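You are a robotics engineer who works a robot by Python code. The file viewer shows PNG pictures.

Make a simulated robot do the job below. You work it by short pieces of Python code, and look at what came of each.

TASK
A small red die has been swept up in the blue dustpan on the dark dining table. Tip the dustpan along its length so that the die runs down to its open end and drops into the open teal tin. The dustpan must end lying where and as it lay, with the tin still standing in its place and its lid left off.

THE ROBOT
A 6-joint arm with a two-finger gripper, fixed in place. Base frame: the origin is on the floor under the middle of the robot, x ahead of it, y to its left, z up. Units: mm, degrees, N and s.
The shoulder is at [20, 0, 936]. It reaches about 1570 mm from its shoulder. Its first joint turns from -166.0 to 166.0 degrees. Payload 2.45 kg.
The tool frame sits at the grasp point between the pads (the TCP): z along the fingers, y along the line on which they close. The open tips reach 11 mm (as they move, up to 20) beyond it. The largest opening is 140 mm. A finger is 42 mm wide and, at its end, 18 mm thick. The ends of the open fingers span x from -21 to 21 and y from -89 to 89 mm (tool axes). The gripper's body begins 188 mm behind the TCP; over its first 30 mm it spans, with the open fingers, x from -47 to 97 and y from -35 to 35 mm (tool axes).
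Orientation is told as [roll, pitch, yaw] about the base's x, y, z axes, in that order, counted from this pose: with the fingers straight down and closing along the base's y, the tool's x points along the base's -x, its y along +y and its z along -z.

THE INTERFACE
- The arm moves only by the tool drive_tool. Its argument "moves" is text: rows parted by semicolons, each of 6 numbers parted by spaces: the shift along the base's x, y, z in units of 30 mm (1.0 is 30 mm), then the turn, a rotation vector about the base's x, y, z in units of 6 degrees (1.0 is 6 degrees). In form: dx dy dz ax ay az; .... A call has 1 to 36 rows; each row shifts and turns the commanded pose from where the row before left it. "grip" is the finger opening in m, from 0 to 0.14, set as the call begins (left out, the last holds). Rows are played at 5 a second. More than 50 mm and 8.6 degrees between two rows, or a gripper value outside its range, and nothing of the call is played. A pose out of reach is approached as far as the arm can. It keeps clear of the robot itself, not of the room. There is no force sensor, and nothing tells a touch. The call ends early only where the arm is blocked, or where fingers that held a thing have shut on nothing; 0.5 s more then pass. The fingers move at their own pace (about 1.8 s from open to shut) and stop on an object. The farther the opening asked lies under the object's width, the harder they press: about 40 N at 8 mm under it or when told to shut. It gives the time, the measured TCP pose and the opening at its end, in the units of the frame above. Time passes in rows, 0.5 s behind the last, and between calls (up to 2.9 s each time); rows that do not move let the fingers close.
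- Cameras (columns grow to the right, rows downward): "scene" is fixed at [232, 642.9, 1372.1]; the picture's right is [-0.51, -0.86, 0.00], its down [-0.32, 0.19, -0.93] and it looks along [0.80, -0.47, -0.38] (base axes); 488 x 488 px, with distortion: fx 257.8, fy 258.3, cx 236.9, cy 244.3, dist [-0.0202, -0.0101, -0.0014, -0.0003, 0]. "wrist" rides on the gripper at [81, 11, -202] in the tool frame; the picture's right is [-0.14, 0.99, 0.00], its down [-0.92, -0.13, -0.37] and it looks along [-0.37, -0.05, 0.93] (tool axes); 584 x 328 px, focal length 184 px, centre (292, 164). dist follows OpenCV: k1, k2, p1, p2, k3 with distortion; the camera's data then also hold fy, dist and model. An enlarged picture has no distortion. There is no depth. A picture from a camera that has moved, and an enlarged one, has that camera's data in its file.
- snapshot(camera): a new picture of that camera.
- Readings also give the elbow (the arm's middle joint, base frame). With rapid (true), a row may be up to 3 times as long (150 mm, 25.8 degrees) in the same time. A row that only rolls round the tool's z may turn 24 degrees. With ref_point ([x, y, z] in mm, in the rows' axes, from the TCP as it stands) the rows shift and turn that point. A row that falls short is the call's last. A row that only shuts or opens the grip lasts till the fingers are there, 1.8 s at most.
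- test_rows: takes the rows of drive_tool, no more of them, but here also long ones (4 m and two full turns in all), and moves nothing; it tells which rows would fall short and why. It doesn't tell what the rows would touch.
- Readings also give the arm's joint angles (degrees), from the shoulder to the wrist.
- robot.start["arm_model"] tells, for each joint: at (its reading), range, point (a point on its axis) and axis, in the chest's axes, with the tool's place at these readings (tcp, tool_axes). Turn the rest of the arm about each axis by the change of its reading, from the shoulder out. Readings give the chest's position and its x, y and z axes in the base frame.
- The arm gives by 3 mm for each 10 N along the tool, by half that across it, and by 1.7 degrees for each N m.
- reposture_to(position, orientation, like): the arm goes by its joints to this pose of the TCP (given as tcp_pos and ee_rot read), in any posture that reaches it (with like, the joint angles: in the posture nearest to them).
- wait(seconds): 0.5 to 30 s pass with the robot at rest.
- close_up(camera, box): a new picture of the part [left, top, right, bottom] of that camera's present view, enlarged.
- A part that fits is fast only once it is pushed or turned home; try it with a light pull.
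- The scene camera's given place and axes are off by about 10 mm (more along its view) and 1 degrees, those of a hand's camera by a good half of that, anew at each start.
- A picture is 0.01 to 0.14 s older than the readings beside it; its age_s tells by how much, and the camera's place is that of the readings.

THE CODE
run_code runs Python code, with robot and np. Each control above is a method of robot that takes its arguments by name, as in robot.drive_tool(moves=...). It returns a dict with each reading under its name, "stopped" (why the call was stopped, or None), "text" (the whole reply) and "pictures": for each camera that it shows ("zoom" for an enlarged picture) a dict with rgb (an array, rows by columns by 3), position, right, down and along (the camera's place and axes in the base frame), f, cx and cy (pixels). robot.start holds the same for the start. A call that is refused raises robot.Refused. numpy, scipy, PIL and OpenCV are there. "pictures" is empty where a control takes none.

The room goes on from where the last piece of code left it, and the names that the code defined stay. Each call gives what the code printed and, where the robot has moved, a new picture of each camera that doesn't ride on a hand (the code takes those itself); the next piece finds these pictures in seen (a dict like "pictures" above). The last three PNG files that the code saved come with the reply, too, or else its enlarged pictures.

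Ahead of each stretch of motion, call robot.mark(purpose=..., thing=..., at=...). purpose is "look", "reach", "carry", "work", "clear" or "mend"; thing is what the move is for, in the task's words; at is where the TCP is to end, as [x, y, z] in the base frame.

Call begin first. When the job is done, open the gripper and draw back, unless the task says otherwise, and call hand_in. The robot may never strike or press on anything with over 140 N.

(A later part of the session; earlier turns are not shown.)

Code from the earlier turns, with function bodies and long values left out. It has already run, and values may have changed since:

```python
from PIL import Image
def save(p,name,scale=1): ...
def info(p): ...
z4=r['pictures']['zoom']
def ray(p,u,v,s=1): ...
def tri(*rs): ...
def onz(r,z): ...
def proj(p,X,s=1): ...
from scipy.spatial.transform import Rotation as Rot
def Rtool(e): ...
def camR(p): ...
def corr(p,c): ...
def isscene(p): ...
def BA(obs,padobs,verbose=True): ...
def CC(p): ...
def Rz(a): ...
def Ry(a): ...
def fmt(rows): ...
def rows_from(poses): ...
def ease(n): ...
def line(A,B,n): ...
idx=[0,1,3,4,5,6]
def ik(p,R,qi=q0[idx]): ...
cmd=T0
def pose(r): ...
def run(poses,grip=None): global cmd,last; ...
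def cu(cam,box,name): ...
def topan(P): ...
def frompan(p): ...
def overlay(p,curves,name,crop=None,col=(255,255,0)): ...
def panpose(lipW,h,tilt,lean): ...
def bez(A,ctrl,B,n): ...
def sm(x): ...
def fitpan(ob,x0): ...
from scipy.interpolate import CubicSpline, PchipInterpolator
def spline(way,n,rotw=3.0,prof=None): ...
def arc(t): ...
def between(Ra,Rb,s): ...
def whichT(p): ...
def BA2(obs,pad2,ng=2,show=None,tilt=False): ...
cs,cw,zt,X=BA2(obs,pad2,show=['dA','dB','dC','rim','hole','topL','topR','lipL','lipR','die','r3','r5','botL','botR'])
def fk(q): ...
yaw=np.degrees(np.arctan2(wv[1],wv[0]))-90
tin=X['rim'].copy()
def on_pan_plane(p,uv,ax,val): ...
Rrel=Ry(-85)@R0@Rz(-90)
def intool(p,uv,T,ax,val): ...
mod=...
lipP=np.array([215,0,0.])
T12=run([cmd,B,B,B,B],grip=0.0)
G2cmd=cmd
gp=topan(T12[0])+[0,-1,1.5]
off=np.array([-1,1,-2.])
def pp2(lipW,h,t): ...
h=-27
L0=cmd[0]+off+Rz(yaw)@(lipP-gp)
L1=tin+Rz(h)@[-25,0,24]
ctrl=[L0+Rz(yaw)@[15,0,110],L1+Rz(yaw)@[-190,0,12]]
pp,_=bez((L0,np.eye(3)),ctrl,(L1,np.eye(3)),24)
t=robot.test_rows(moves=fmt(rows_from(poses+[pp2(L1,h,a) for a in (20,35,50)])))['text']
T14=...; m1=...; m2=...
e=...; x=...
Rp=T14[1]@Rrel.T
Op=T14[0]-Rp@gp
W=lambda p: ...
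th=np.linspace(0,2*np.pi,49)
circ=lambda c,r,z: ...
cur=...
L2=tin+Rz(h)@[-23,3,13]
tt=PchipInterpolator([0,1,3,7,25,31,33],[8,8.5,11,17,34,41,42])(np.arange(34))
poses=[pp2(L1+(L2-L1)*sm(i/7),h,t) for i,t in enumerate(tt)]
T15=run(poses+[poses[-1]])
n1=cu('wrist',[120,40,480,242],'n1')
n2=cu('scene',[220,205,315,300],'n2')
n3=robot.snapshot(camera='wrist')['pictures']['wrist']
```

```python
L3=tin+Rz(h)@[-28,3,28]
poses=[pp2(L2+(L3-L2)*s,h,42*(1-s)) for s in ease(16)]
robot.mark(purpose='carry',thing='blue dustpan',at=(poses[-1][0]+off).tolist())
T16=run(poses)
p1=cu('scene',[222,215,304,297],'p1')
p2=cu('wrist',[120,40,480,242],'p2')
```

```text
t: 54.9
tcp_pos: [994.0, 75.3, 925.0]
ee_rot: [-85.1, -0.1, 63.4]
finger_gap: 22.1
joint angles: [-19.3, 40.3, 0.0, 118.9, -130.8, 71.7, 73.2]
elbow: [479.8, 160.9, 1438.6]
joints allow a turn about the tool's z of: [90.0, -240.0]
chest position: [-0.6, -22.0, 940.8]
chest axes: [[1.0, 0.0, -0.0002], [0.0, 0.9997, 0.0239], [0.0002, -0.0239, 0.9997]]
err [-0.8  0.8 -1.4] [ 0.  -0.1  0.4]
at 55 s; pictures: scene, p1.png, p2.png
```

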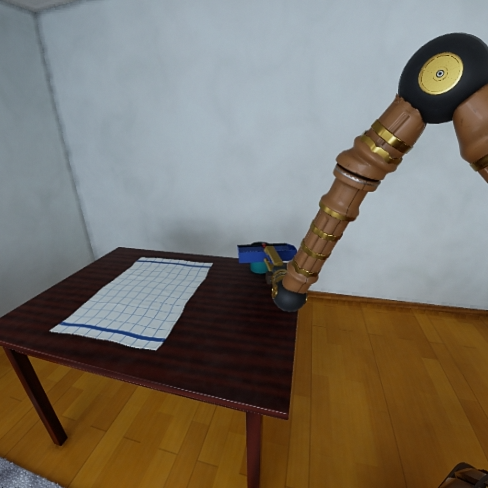

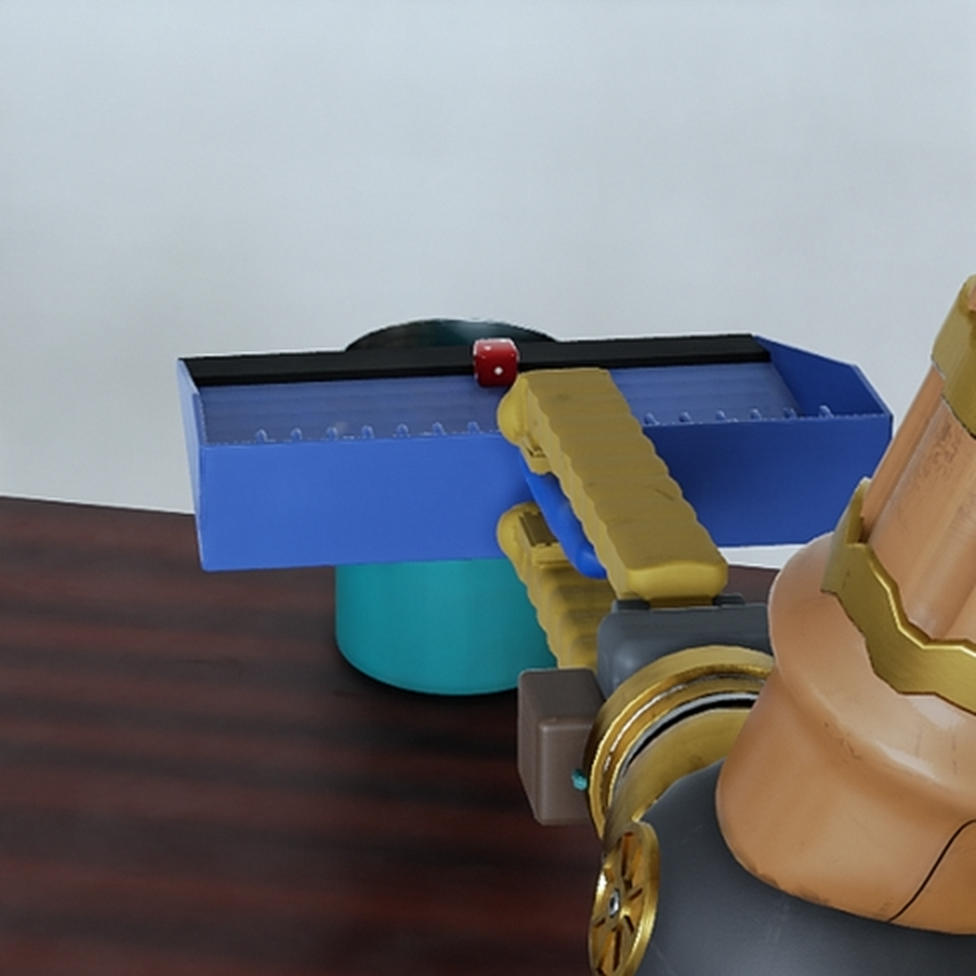

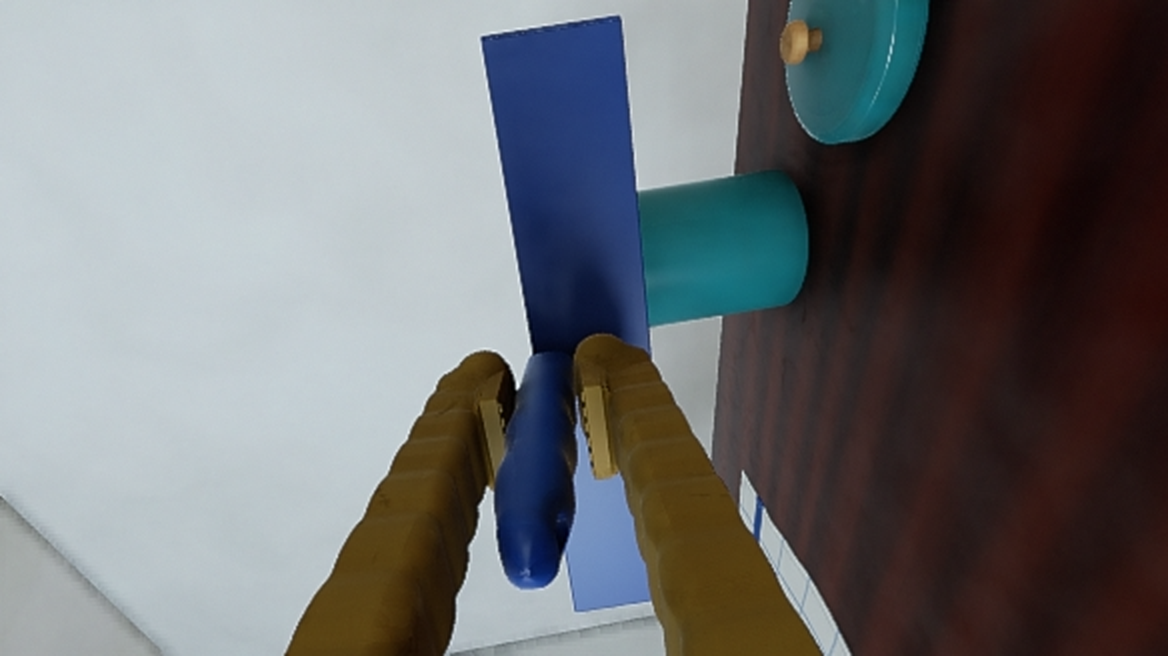

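```python
p3=cu('scene',[248,232,278,262],'p3')
x15,e=fitpan([('topR',n1,(479,38)),('botR',n1,(618,16)),('topL',n1,(573,615)),('topL',n2,(171,144)),('botL',n2,(177,249)),('lipL',n2,(173,418)),('lipR',n2,(664,396)),('topR',n2,(748,121)),('botR',n2,(761,224))],np.r_[T15[0]-Rz(h)@Ry(42)@gp,0,42,h]); print(x15,e)
x16,e=fitpan([('topR',p2,(482,37)),('botR',p2,(621,15)),('topL',p2,(576,611)),('topL',p1,(198,447)),('botL',p1,(203,571)),('lipL',p1,(180,359)),('lipR',p1,(752,335)),('topR',p1,(893,415))],np.r_[T16[0]-Rz(h)@gp,0,2,h]); print(x16,e)
for x,T in ((x15,T15),(x16,T16)):
    Rp=Rot.from_euler('xyz',x[3:],degrees=True).as_matrix()
    print('lip rel tin',Rz(h).T@(x[:3]+Rp@lipP-tin),'model',Rz(h).T@(T[0]+T[1]@Rrel.T@(lipP-gp)-tin))
o,d=ray(CC(p1),496,363,2); o=Rp.T@(o-x16[:3]); d=Rp.T@d; print('die in pan',o+d*(12.5-o[2])/d[2])
print('tin rim from scene',onz(ray(CC(z4),311,289,2),tin[2])-tin, on_pan_plane(z4,(311,289),0,topan(tin)[0])-topan(tin))
print(robot.test_rows(moves=fmt(rows_from([cmd]+[pp2(L2,h,a) for a in (20,40,50,55,60,64,68,72)])))['text'])
q=np.array(last['joint angles'])[idx]
for a in (20,40,50,55,60,64,68):
    q,e=ik(*pp2(L2,h,a),q); print(a,q,round(e,1))
```

```text
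[1079.9   33.  1009.3   -0.2   42.   -27.7] [-0.9 -0.3  1.5  0.7 -0.  -0.6  0.9 -0.   0.2  0.1  0.6 -0.1 -1.   0.1
 -1.1 -1.   0.4  0.1]
[1026.7   58.2  877.5    0.2    2.1  -27.4] [-3.   3.1 -2.8  3.6 -4.4 -3.5  4.7  1.9  2.2  2.1  1.  -0.8 -1.3  0.9
 -1.4  6.2]
lip rel tin [-25.8   1.8  16. ] model [-21.    3.7  15.4]
lip rel tin [-29.6   0.3  20.2] model [-27.6   4.8  29.1]
die in pan [165.3  -5.3  12.5]
tin rim from scene [ 0.5 -0.4  0. ] [-0.  -0.   0.3]
every row is in reach
20 [ -16.1   30.2  110.4 -111.4   42.5   48.2] 0.0
40 [-10.9  28.7  92.5 -55.4  33.2 -11.6] 0.0
50 [ -8.   31.8  80.  -31.   42.6 -37.1] 0.0
55 [ -6.5  34.3  72.8 -23.   49.5 -45.4] 0.0
60 [ -5.1  37.6  64.6 -17.   57.5 -51.5] 0.0
64 [ -4.   40.8  57.1 -13.3  64.6 -55.3] 0.0
68 [ -3.   44.7  48.3 -10.2  72.5 -58.3] 0.0
at 55 s; pictures: scene, p3.png
```

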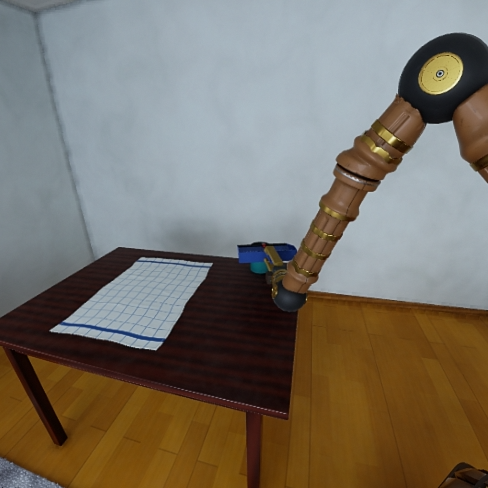

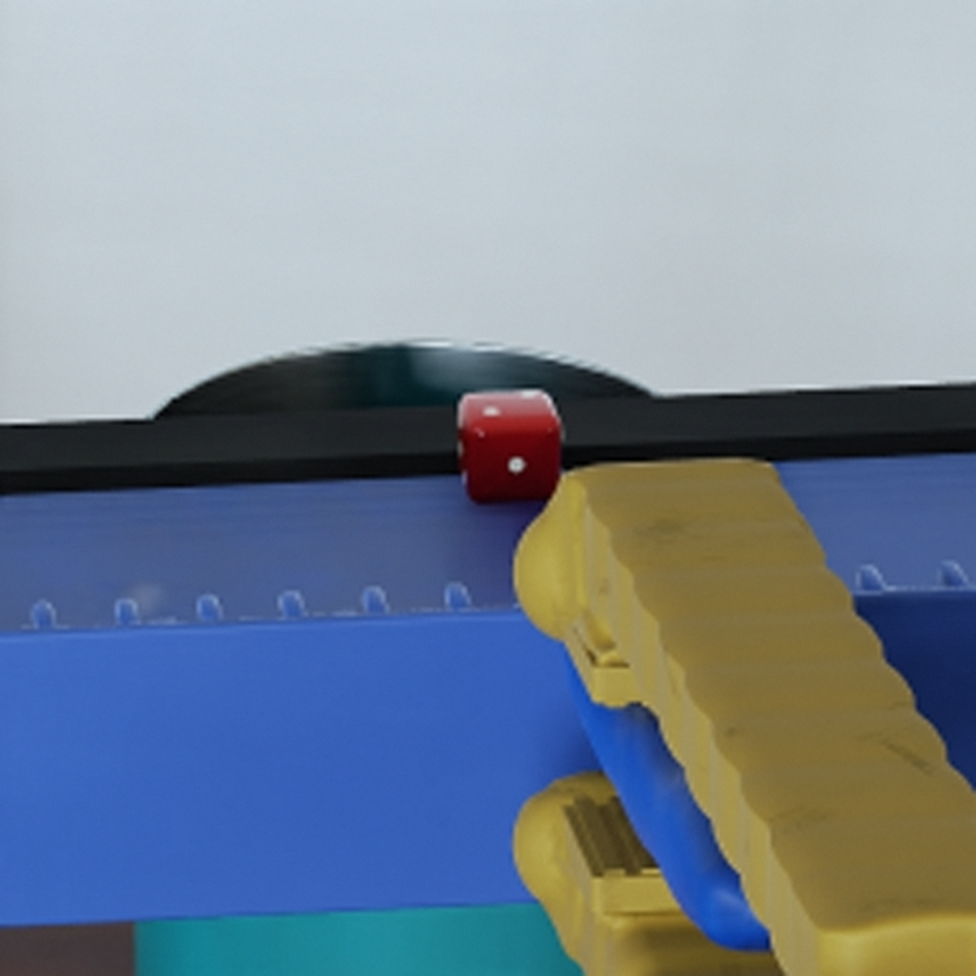

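```python
L4=tin+Rz(h)@[-18,7,14]
tt=PchipInterpolator([0,1,3,10,14,18,30,33],[0,0.7,5,31,41,46,60,62])(np.arange(34))
poses=[pp2(L3+(L4-L3)*sm((t-3)/34),h,t) for t in tt]
robot.mark(purpose='work',thing='blue dustpan',at=(poses[-1][0]+off).tolist())
T17=run(poses+[poses[-1]])
q1=cu('scene',[220,205,315,300],'q1')
q2=robot.snapshot(camera='wrist')['pictures']['wrist']; save(q2,'q2.png',2)
q3=cu('wrist',[120,40,480,242],'q3')
```

```text
t: 61.9
tcp_pos: [1161.3, -5.5, 1109.8]
ee_rot: [-23.5, 0.1, 62.9]
finger_gap: 22.1
joint angles: [-4.8, 39.4, 0.0, 60.9, -15.5, 60.4, -53.0]
elbow: [499.3, 37.6, 1446.0]
joints allow a turn about the tool's z of: [220.0, -110.0]
chest position: [-0.7, -22.1, 940.8]
chest axes: [[1.0, 0.0, -0.0002], [0.0, 0.9997, 0.0239], [0.0002, -0.0239, 0.9997]]
err [-1.   0.9 -1.5] [-0.3 -0.4 -0.1]
at 62 s; pictures: scene, q1.png, q2.png, q3.png
```

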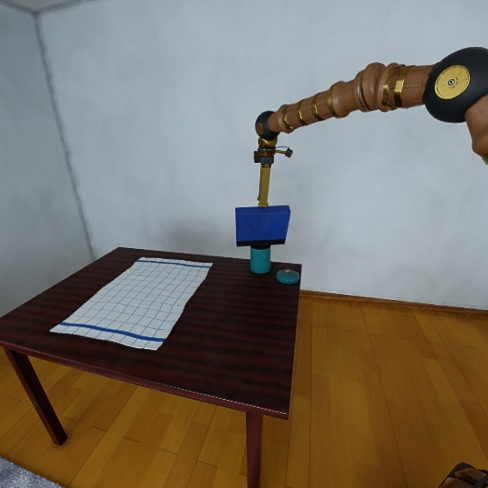

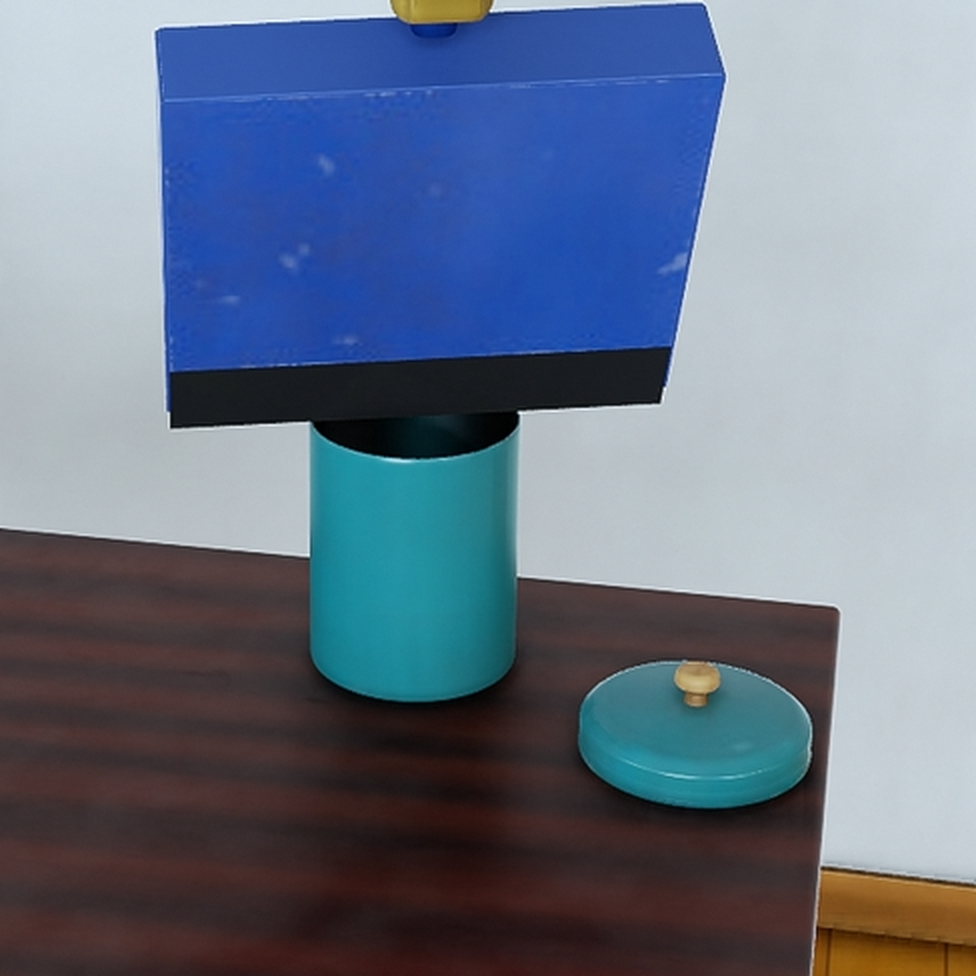

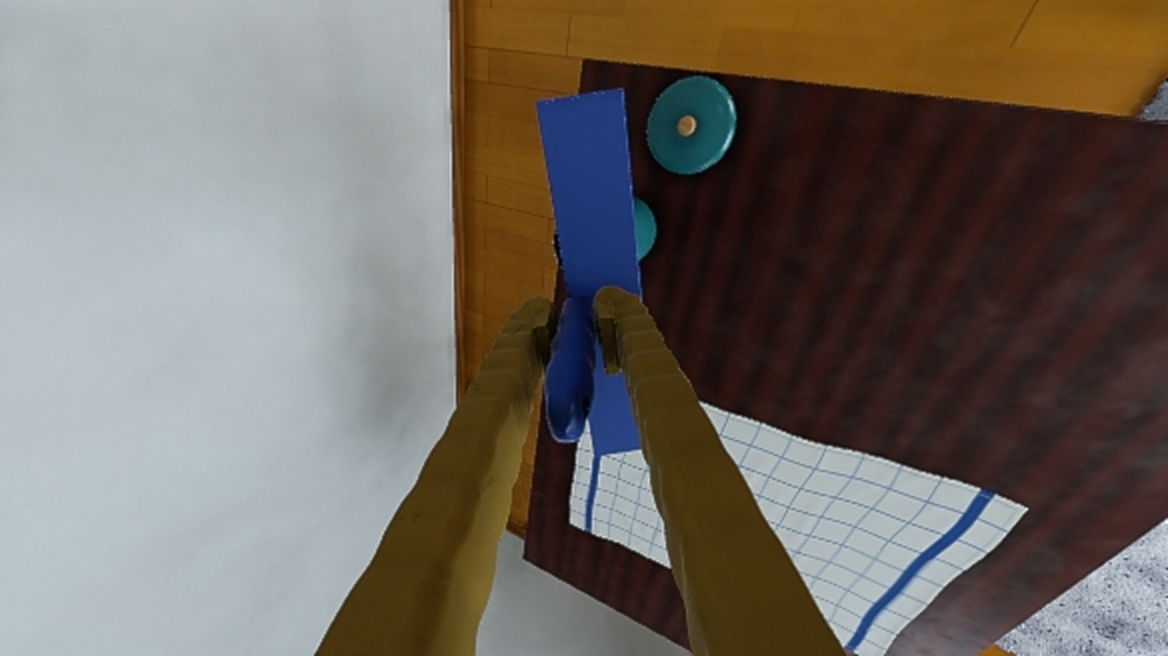

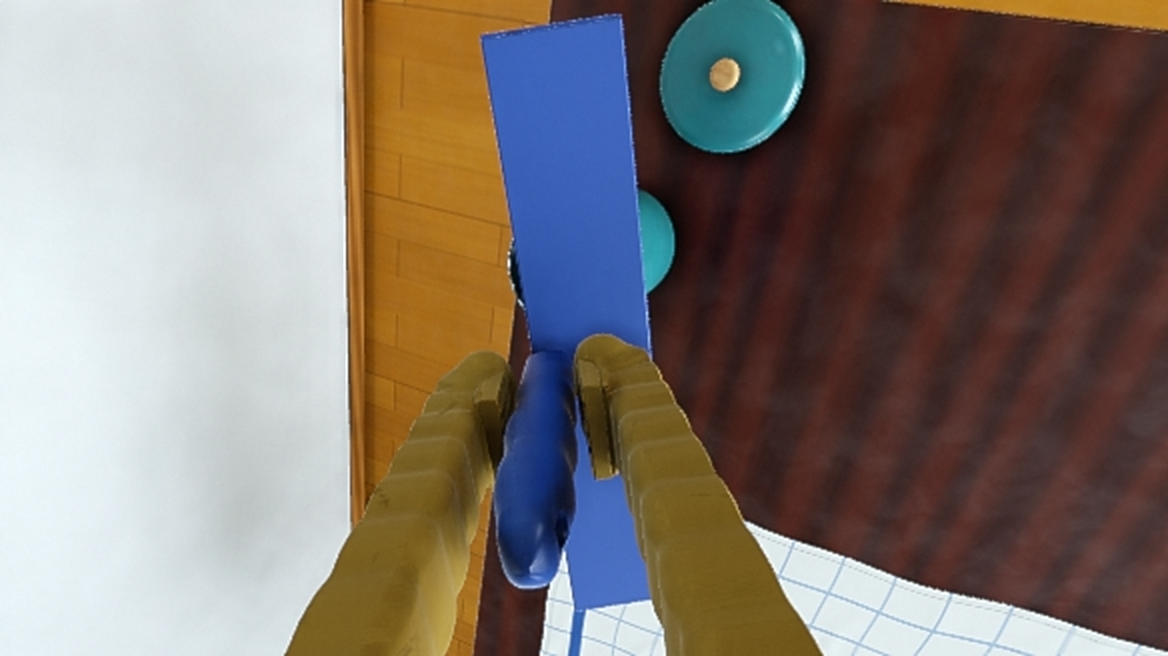

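```python
camT=np.array([81,11,-202.]); C0=cmd[0]+cmd[1]@camT
poses=[]
for s in ease(11):
    R=Rz(h)@Ry(62-22*s)@Rrel; poses.append((C0+Rz(h)@np.array([15,25,0])*s-R@camT,R))
print(np.array([Rz(h).T@(p+R@Rrel.T@(lipP-gp)-tin) for p,R in poses]))
t=robot.test_rows(moves=fmt(rows_from(poses)))['text']; print(t)
if 'every row' in t:
    robot.mark(purpose='carry',thing='blue dustpan',at=(poses[-1][0]+off).tolist())
    T18=run(poses)
    r1=robot.snapshot(camera='wrist')['pictures']['wrist']; save(r1,'r1.png',2)
    u,v=proj(CC(r1),tin)
    r2=cu('wrist',[int(u-56),int(v-32),int(u+56),int(v+32)],'r2')
    r3=cu('scene',[215,185,315,285],'r3')
```

```text
[[-16.7   6.6  16. ]
 [-12.5   7.1  17.5]
 [ -1.1   8.7  21.8]
 [ 15.6  11.1  28.7]
 [ 36.   14.1  38. ]
 [ 58.1  17.4  49.4]
 [ 80.4  20.8  62.2]
 [101.3  24.   75.5]
 [119.5  27.   88.3]
 [133.7  29.4  99.2]
 [143.   31.  106.8]
 [146.4  31.6 109.6]]
every row is in reach
t: 64.3
tcp_pos: [1241.0, -17.4, 1156.2]
ee_rot: [-45.2, -0.2, 62.9]
finger_gap: 22.1
joint angles: [-6.5, 39.0, 0.0, 63.9, -36.5, 43.0, -37.4]
elbow: [497.2, 51.0, 1445.3]
joints allow a turn about the tool's z of: [210.0, -130.0]
chest position: [-0.6, -22.1, 940.8]
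chest axes: [[1.0, 0.0, -0.0002], [0.0, 0.9997, 0.0239], [0.0002, -0.0239, 0.9997]]
err [-0.8  1.5 -1.7] [ 0.1 -0.3 -0.1]
at 64 s; pictures: scene, r1.png, r2.png, r3.png
```

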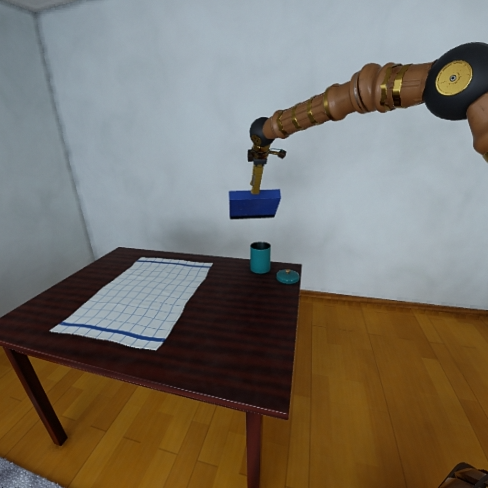

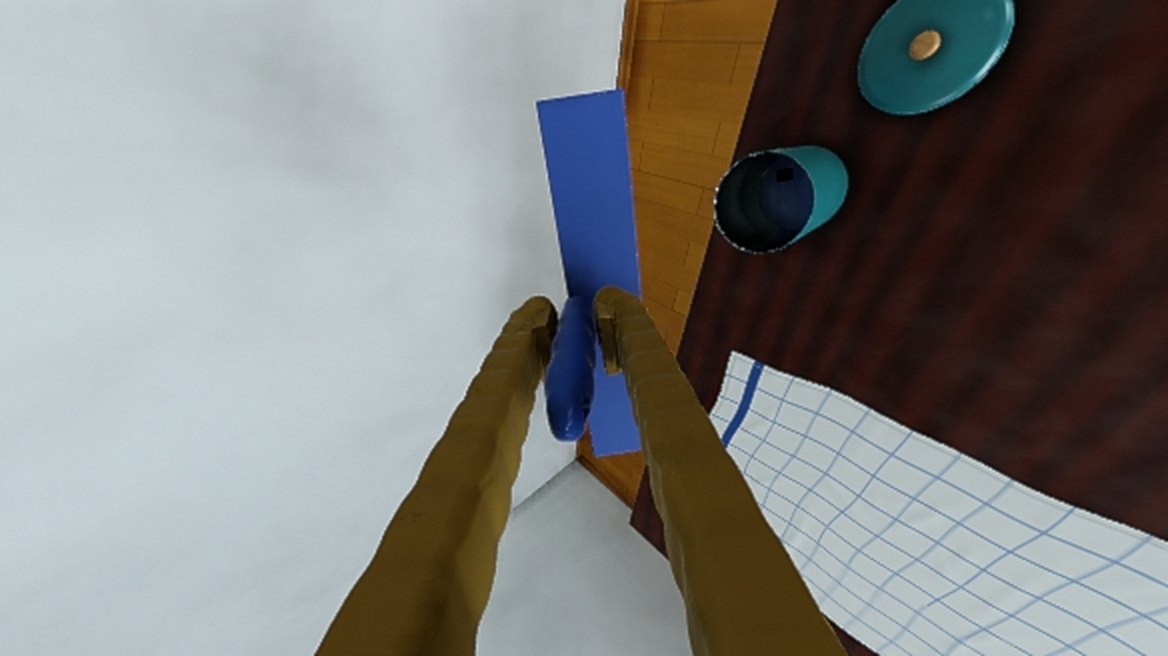

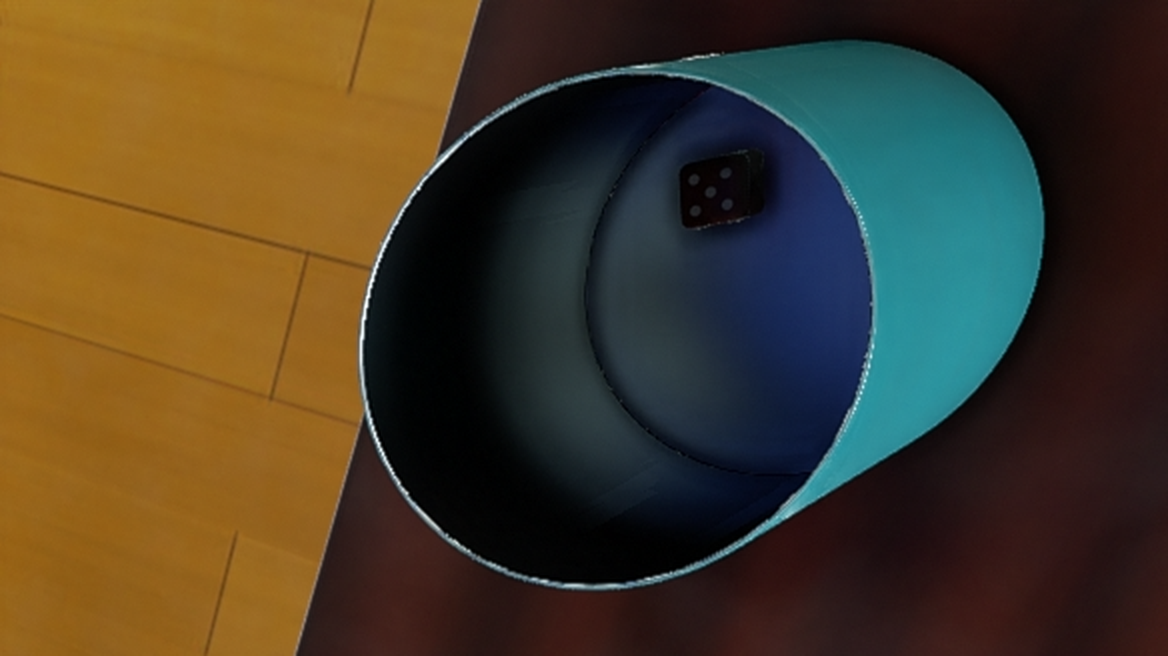

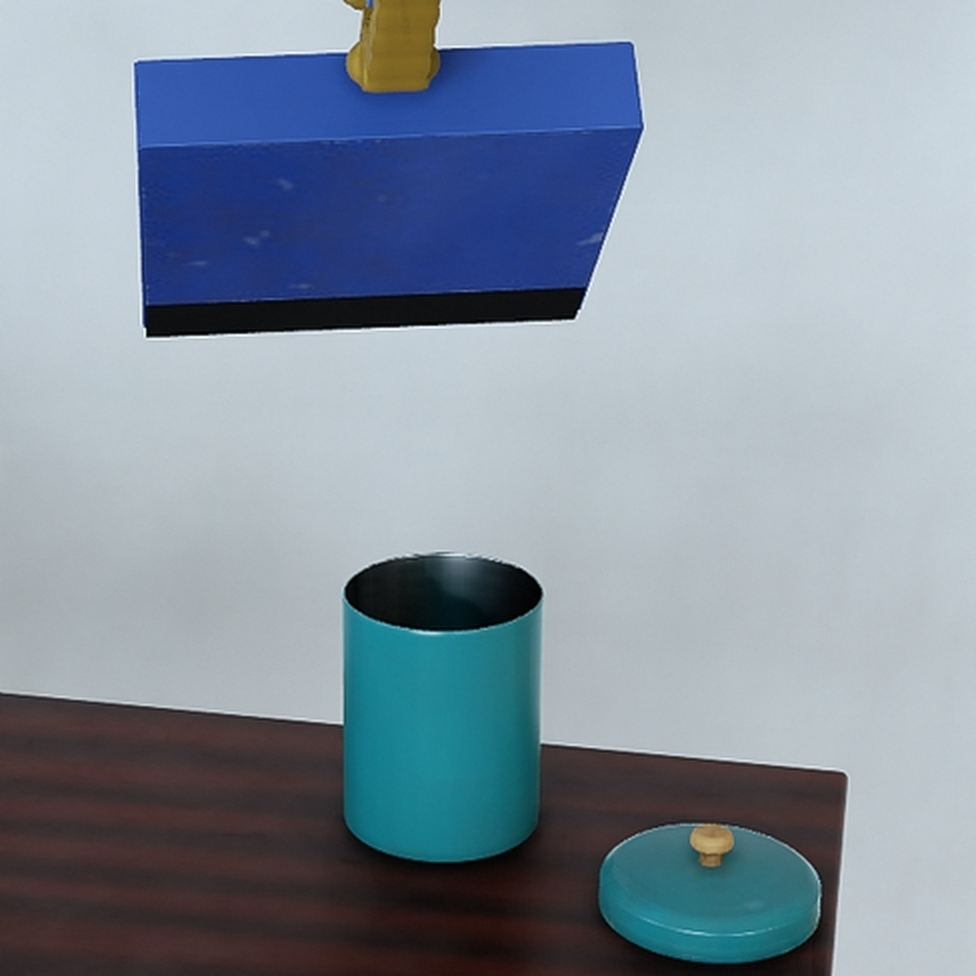

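```python
La=cmd[0]+off+cmd[1]@Rrel.T@(lipP-gp)
Rend=Rz(yaw)@Ry(-1.2)
Lb=G2cmd[0]+[0,0,1.5]+off+Rend@(lipP-gp)
ctrl=[La+Rz(-38)@[-170,0,-15],Lb+Rz(yaw)@[15,0,190]]
pp,_=bez((La,np.eye(3)),ctrl,(Lb,np.eye(3)),32)
poses=[pp2(p,h+(yaw-h)*sm(s/.85),40+(-1.2-40)*sm(s/.85)) for p,s in pp]
print(poses[0][0]-cmd[0],poses[-1][0]-G2cmd[0]); poses[0]=cmd
print(np.array([np.r_[np.linalg.norm((p-tin)[:2]),p[2]-tin[2]] for p,s in pp]).T)
rr=np.array(rows_from(poses)); print(np.linalg.norm(rr[:,:3],axis=1).max()*30)
t=robot.test_rows(moves=fmt(rr))['text']; print(t)
if 'every row' in t:
    robot.mark(purpose='carry',thing='blue dustpan',at=(poses[-1][0]+off).tolist())
    T19=run(poses)
    s1=cu('wrist',[120,40,480,242],'s1')
    s2=cu('scene',[203,290,289,376],'s2')
```

```text
[0. 0. 0.] [0.  0.  1.5]
[[ 148.5  147.2  143.2  136.8  128.   117.   104.    89.4   74.2   60.2
    51.3   52.9   65.8   85.9  109.5  134.7  160.2  185.2  209.1  231.5
   251.8  269.9  285.5  298.6  309.3  317.7  323.9  328.3  331.2  333.
   334.   334.5  334.6]
 [ 107.6  107.4  107.   106.4  105.5  104.4  102.9  101.    98.8   96.
    92.7   88.6   83.8   78.1   71.4   63.7   54.8   44.8   33.7   21.4
     8.2   -5.9  -20.7  -35.9  -51.1  -66.1  -80.4  -93.7 -105.5 -115.3
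  -122.8 -127.5 -129.1]]
41.057086317772594
every row is in reach
t: 71.0
tcp_pos: [802.3, 334.0, 762.2]
ee_rot: [-86.6, 0.0, 45.0]
finger_gap: 22.1
joint angles: [-46.1, 56.6, 0.0, 108.1, -88.1, 87.9, 73.7]
elbow: [443.8, 438.3, 1279.9]
joints allow a turn about the tool's z of: [90.0, -240.0]
chest position: [-0.7, -22.0, 940.8]
chest axes: [[1.0, 0.0, -0.0001], [0.0, 0.9997, 0.0238], [0.0001, -0.0238, 0.9997]]
err [-0.6  1.1 -1.7] [-0.3 -0.3  0.3]
at 71 s; pictures: scene, s1.png, s2.png
```

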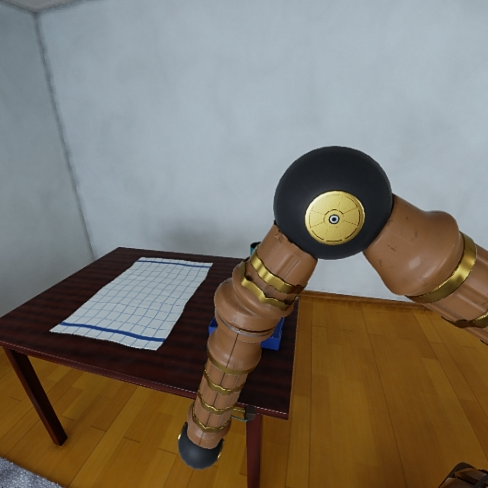

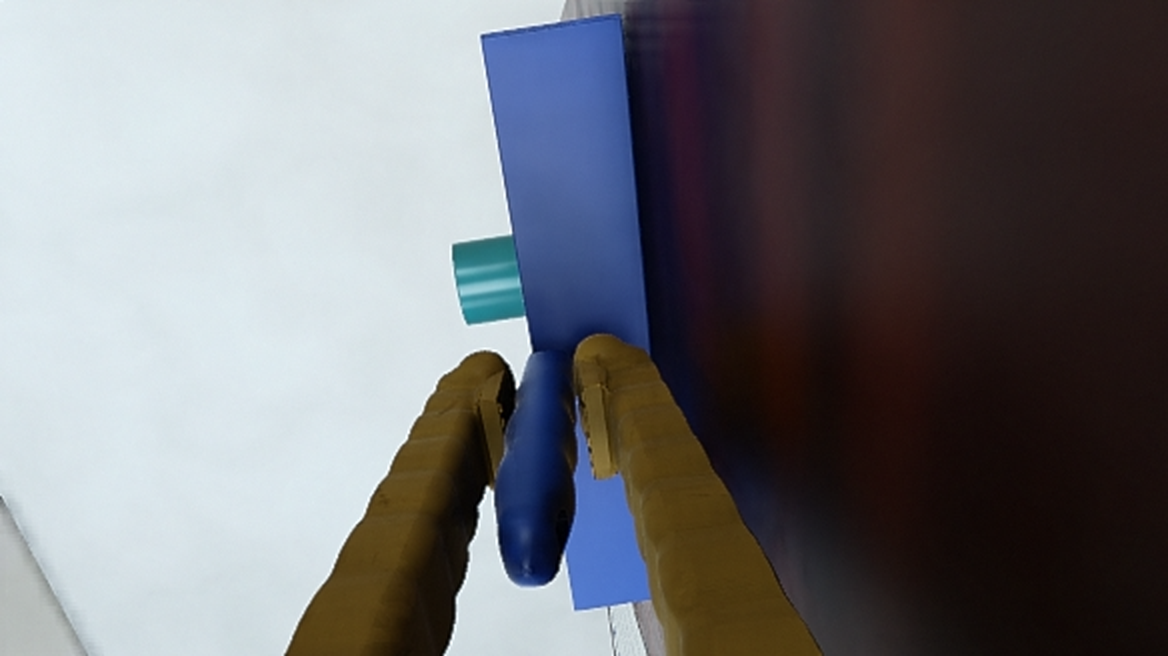

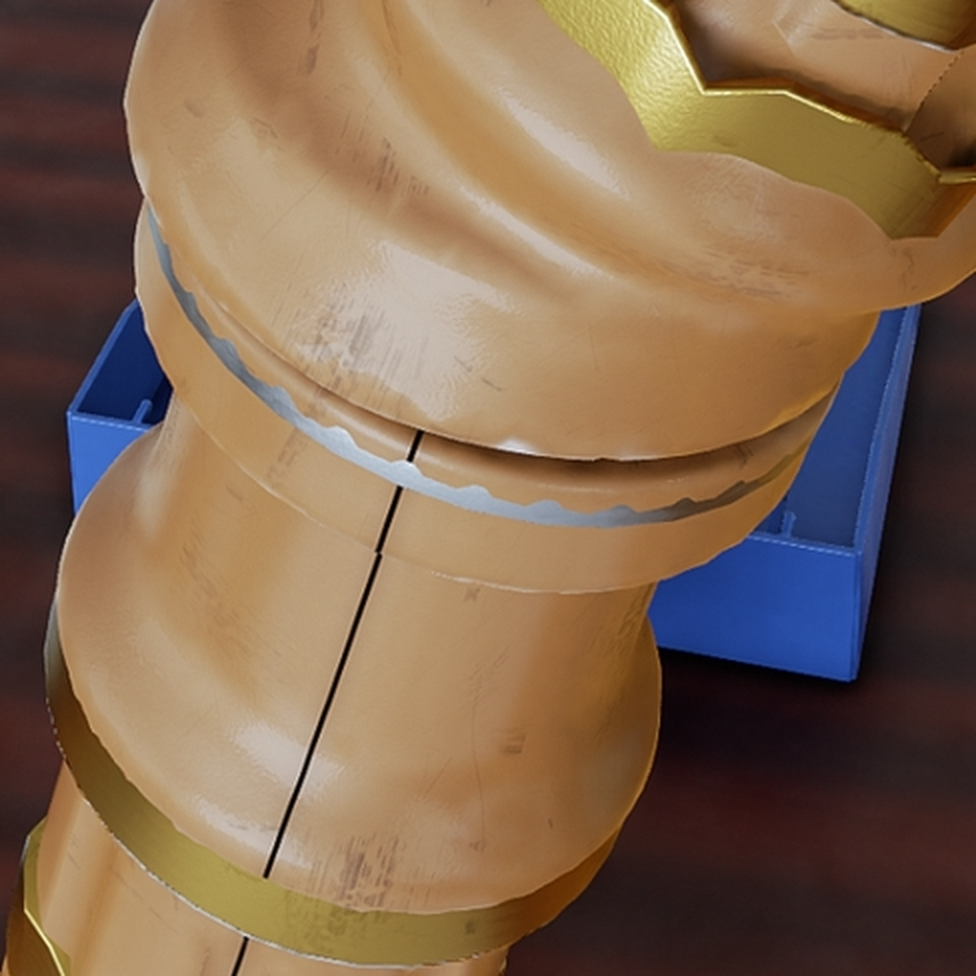

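```python
F=Rz(yaw)
way=[cmd,(cmd[0]+F@[-60,0,3.5],cmd[1]),(cmd[0]+F@[-122,0,9],cmd[1]),(cmd[0]+F@[-155,0,40],cmd[1]),(cmd[0]+F@[-165,0,130],cmd[1])]
robot.mark(purpose='clear',thing='blue dustpan',at=(way[-1][0]+off).tolist())
T20=run([cmd]+spline(way,16),grip=0.037)
t1=robot.snapshot(camera='wrist')['pictures']['wrist']
p=robot.close_up(camera='wrist',box=[200,35,490,200])['pictures']['zoom']
cur=[[X[k] for k in ('topL','topR','botR','botL','topL')],[X['lipL'],X['lipR']],circ(tin,53,tin[2])]
overlay(p,cur,'t2.png'); Image.open('t2.png').rotate(-90,expand=True).save('t2.png')
t3=cu('scene',[195,225,320,375],'t3')
```

```text
t: 75.4
tcp_pos: [684.3, 450.1, 893.1]
ee_rot: [-86.3, -0.1, 45.0]
finger_gap: 36.8
joint angles: [-57.8, 47.7, 0.0, 107.4, -77.1, 92.9, 64.9]
elbow: [310.7, 465.4, 1369.7]
joints allow a turn about the tool's z of: [100.0, -230.0]
chest position: [-0.7, -22.0, 940.8]
chest axes: [[1.0, 0.0, -0.0001], [0.0, 0.9997, 0.0238], [0.0001, -0.0238, 0.9997]]
err [-2.5  0.  -0.8] [-0.  -0.1  0.3]
at 75 s; pictures: scene, t2.png, t3.png
```

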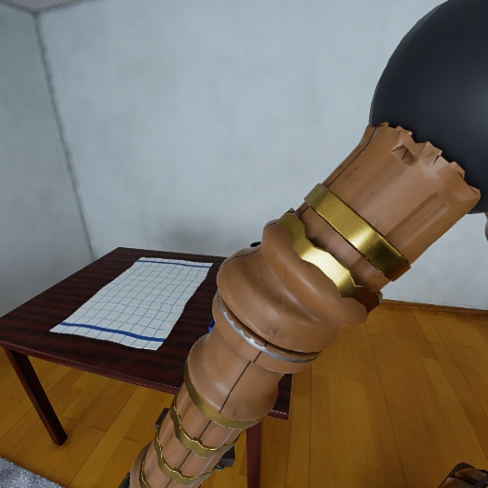

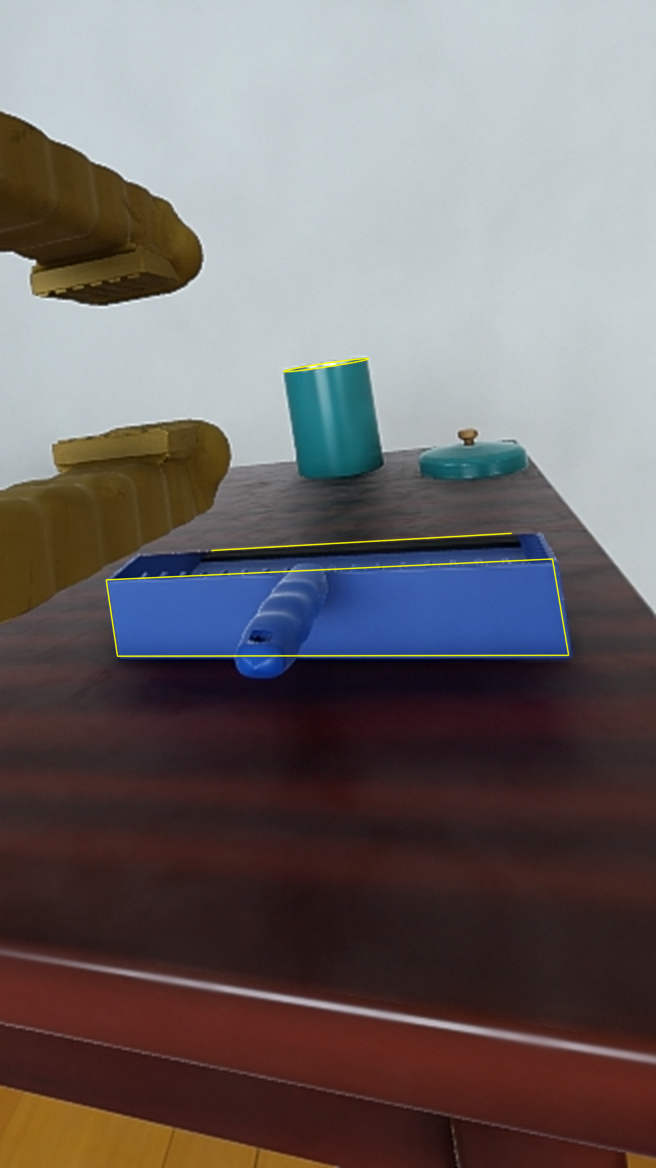

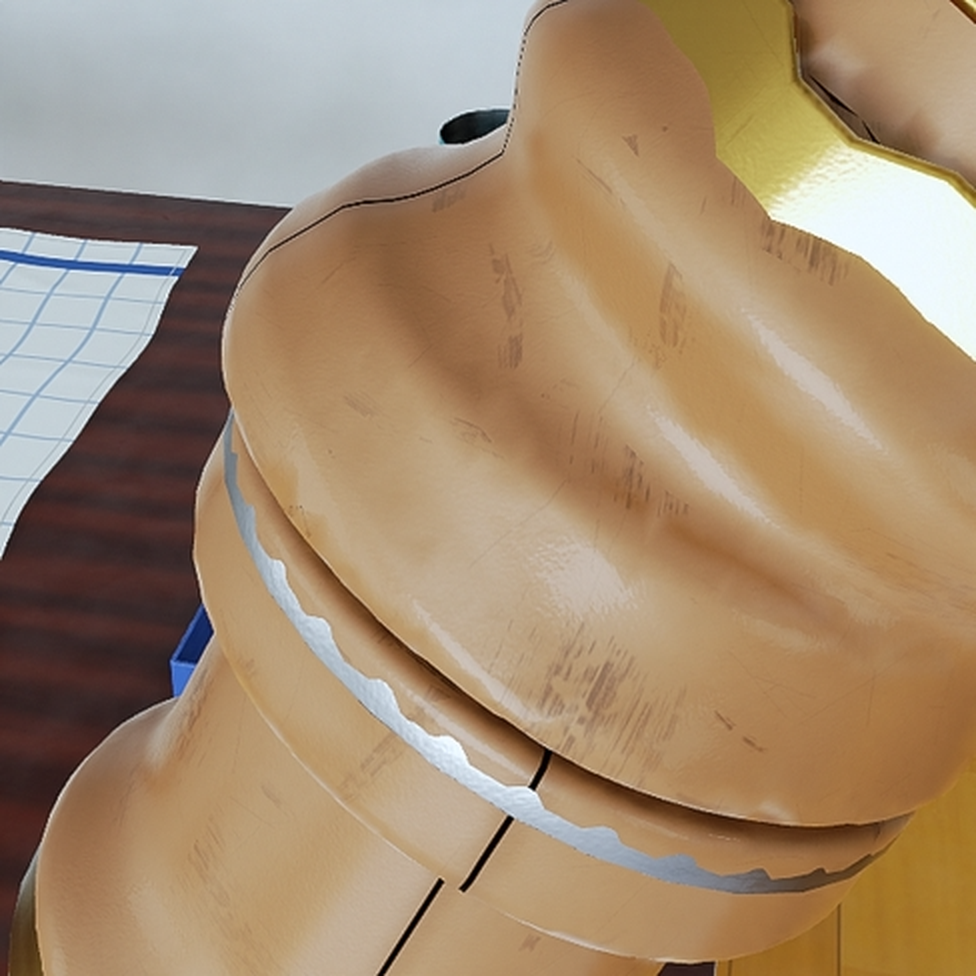

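Request:
hand_in()

```text
Handed in.
```

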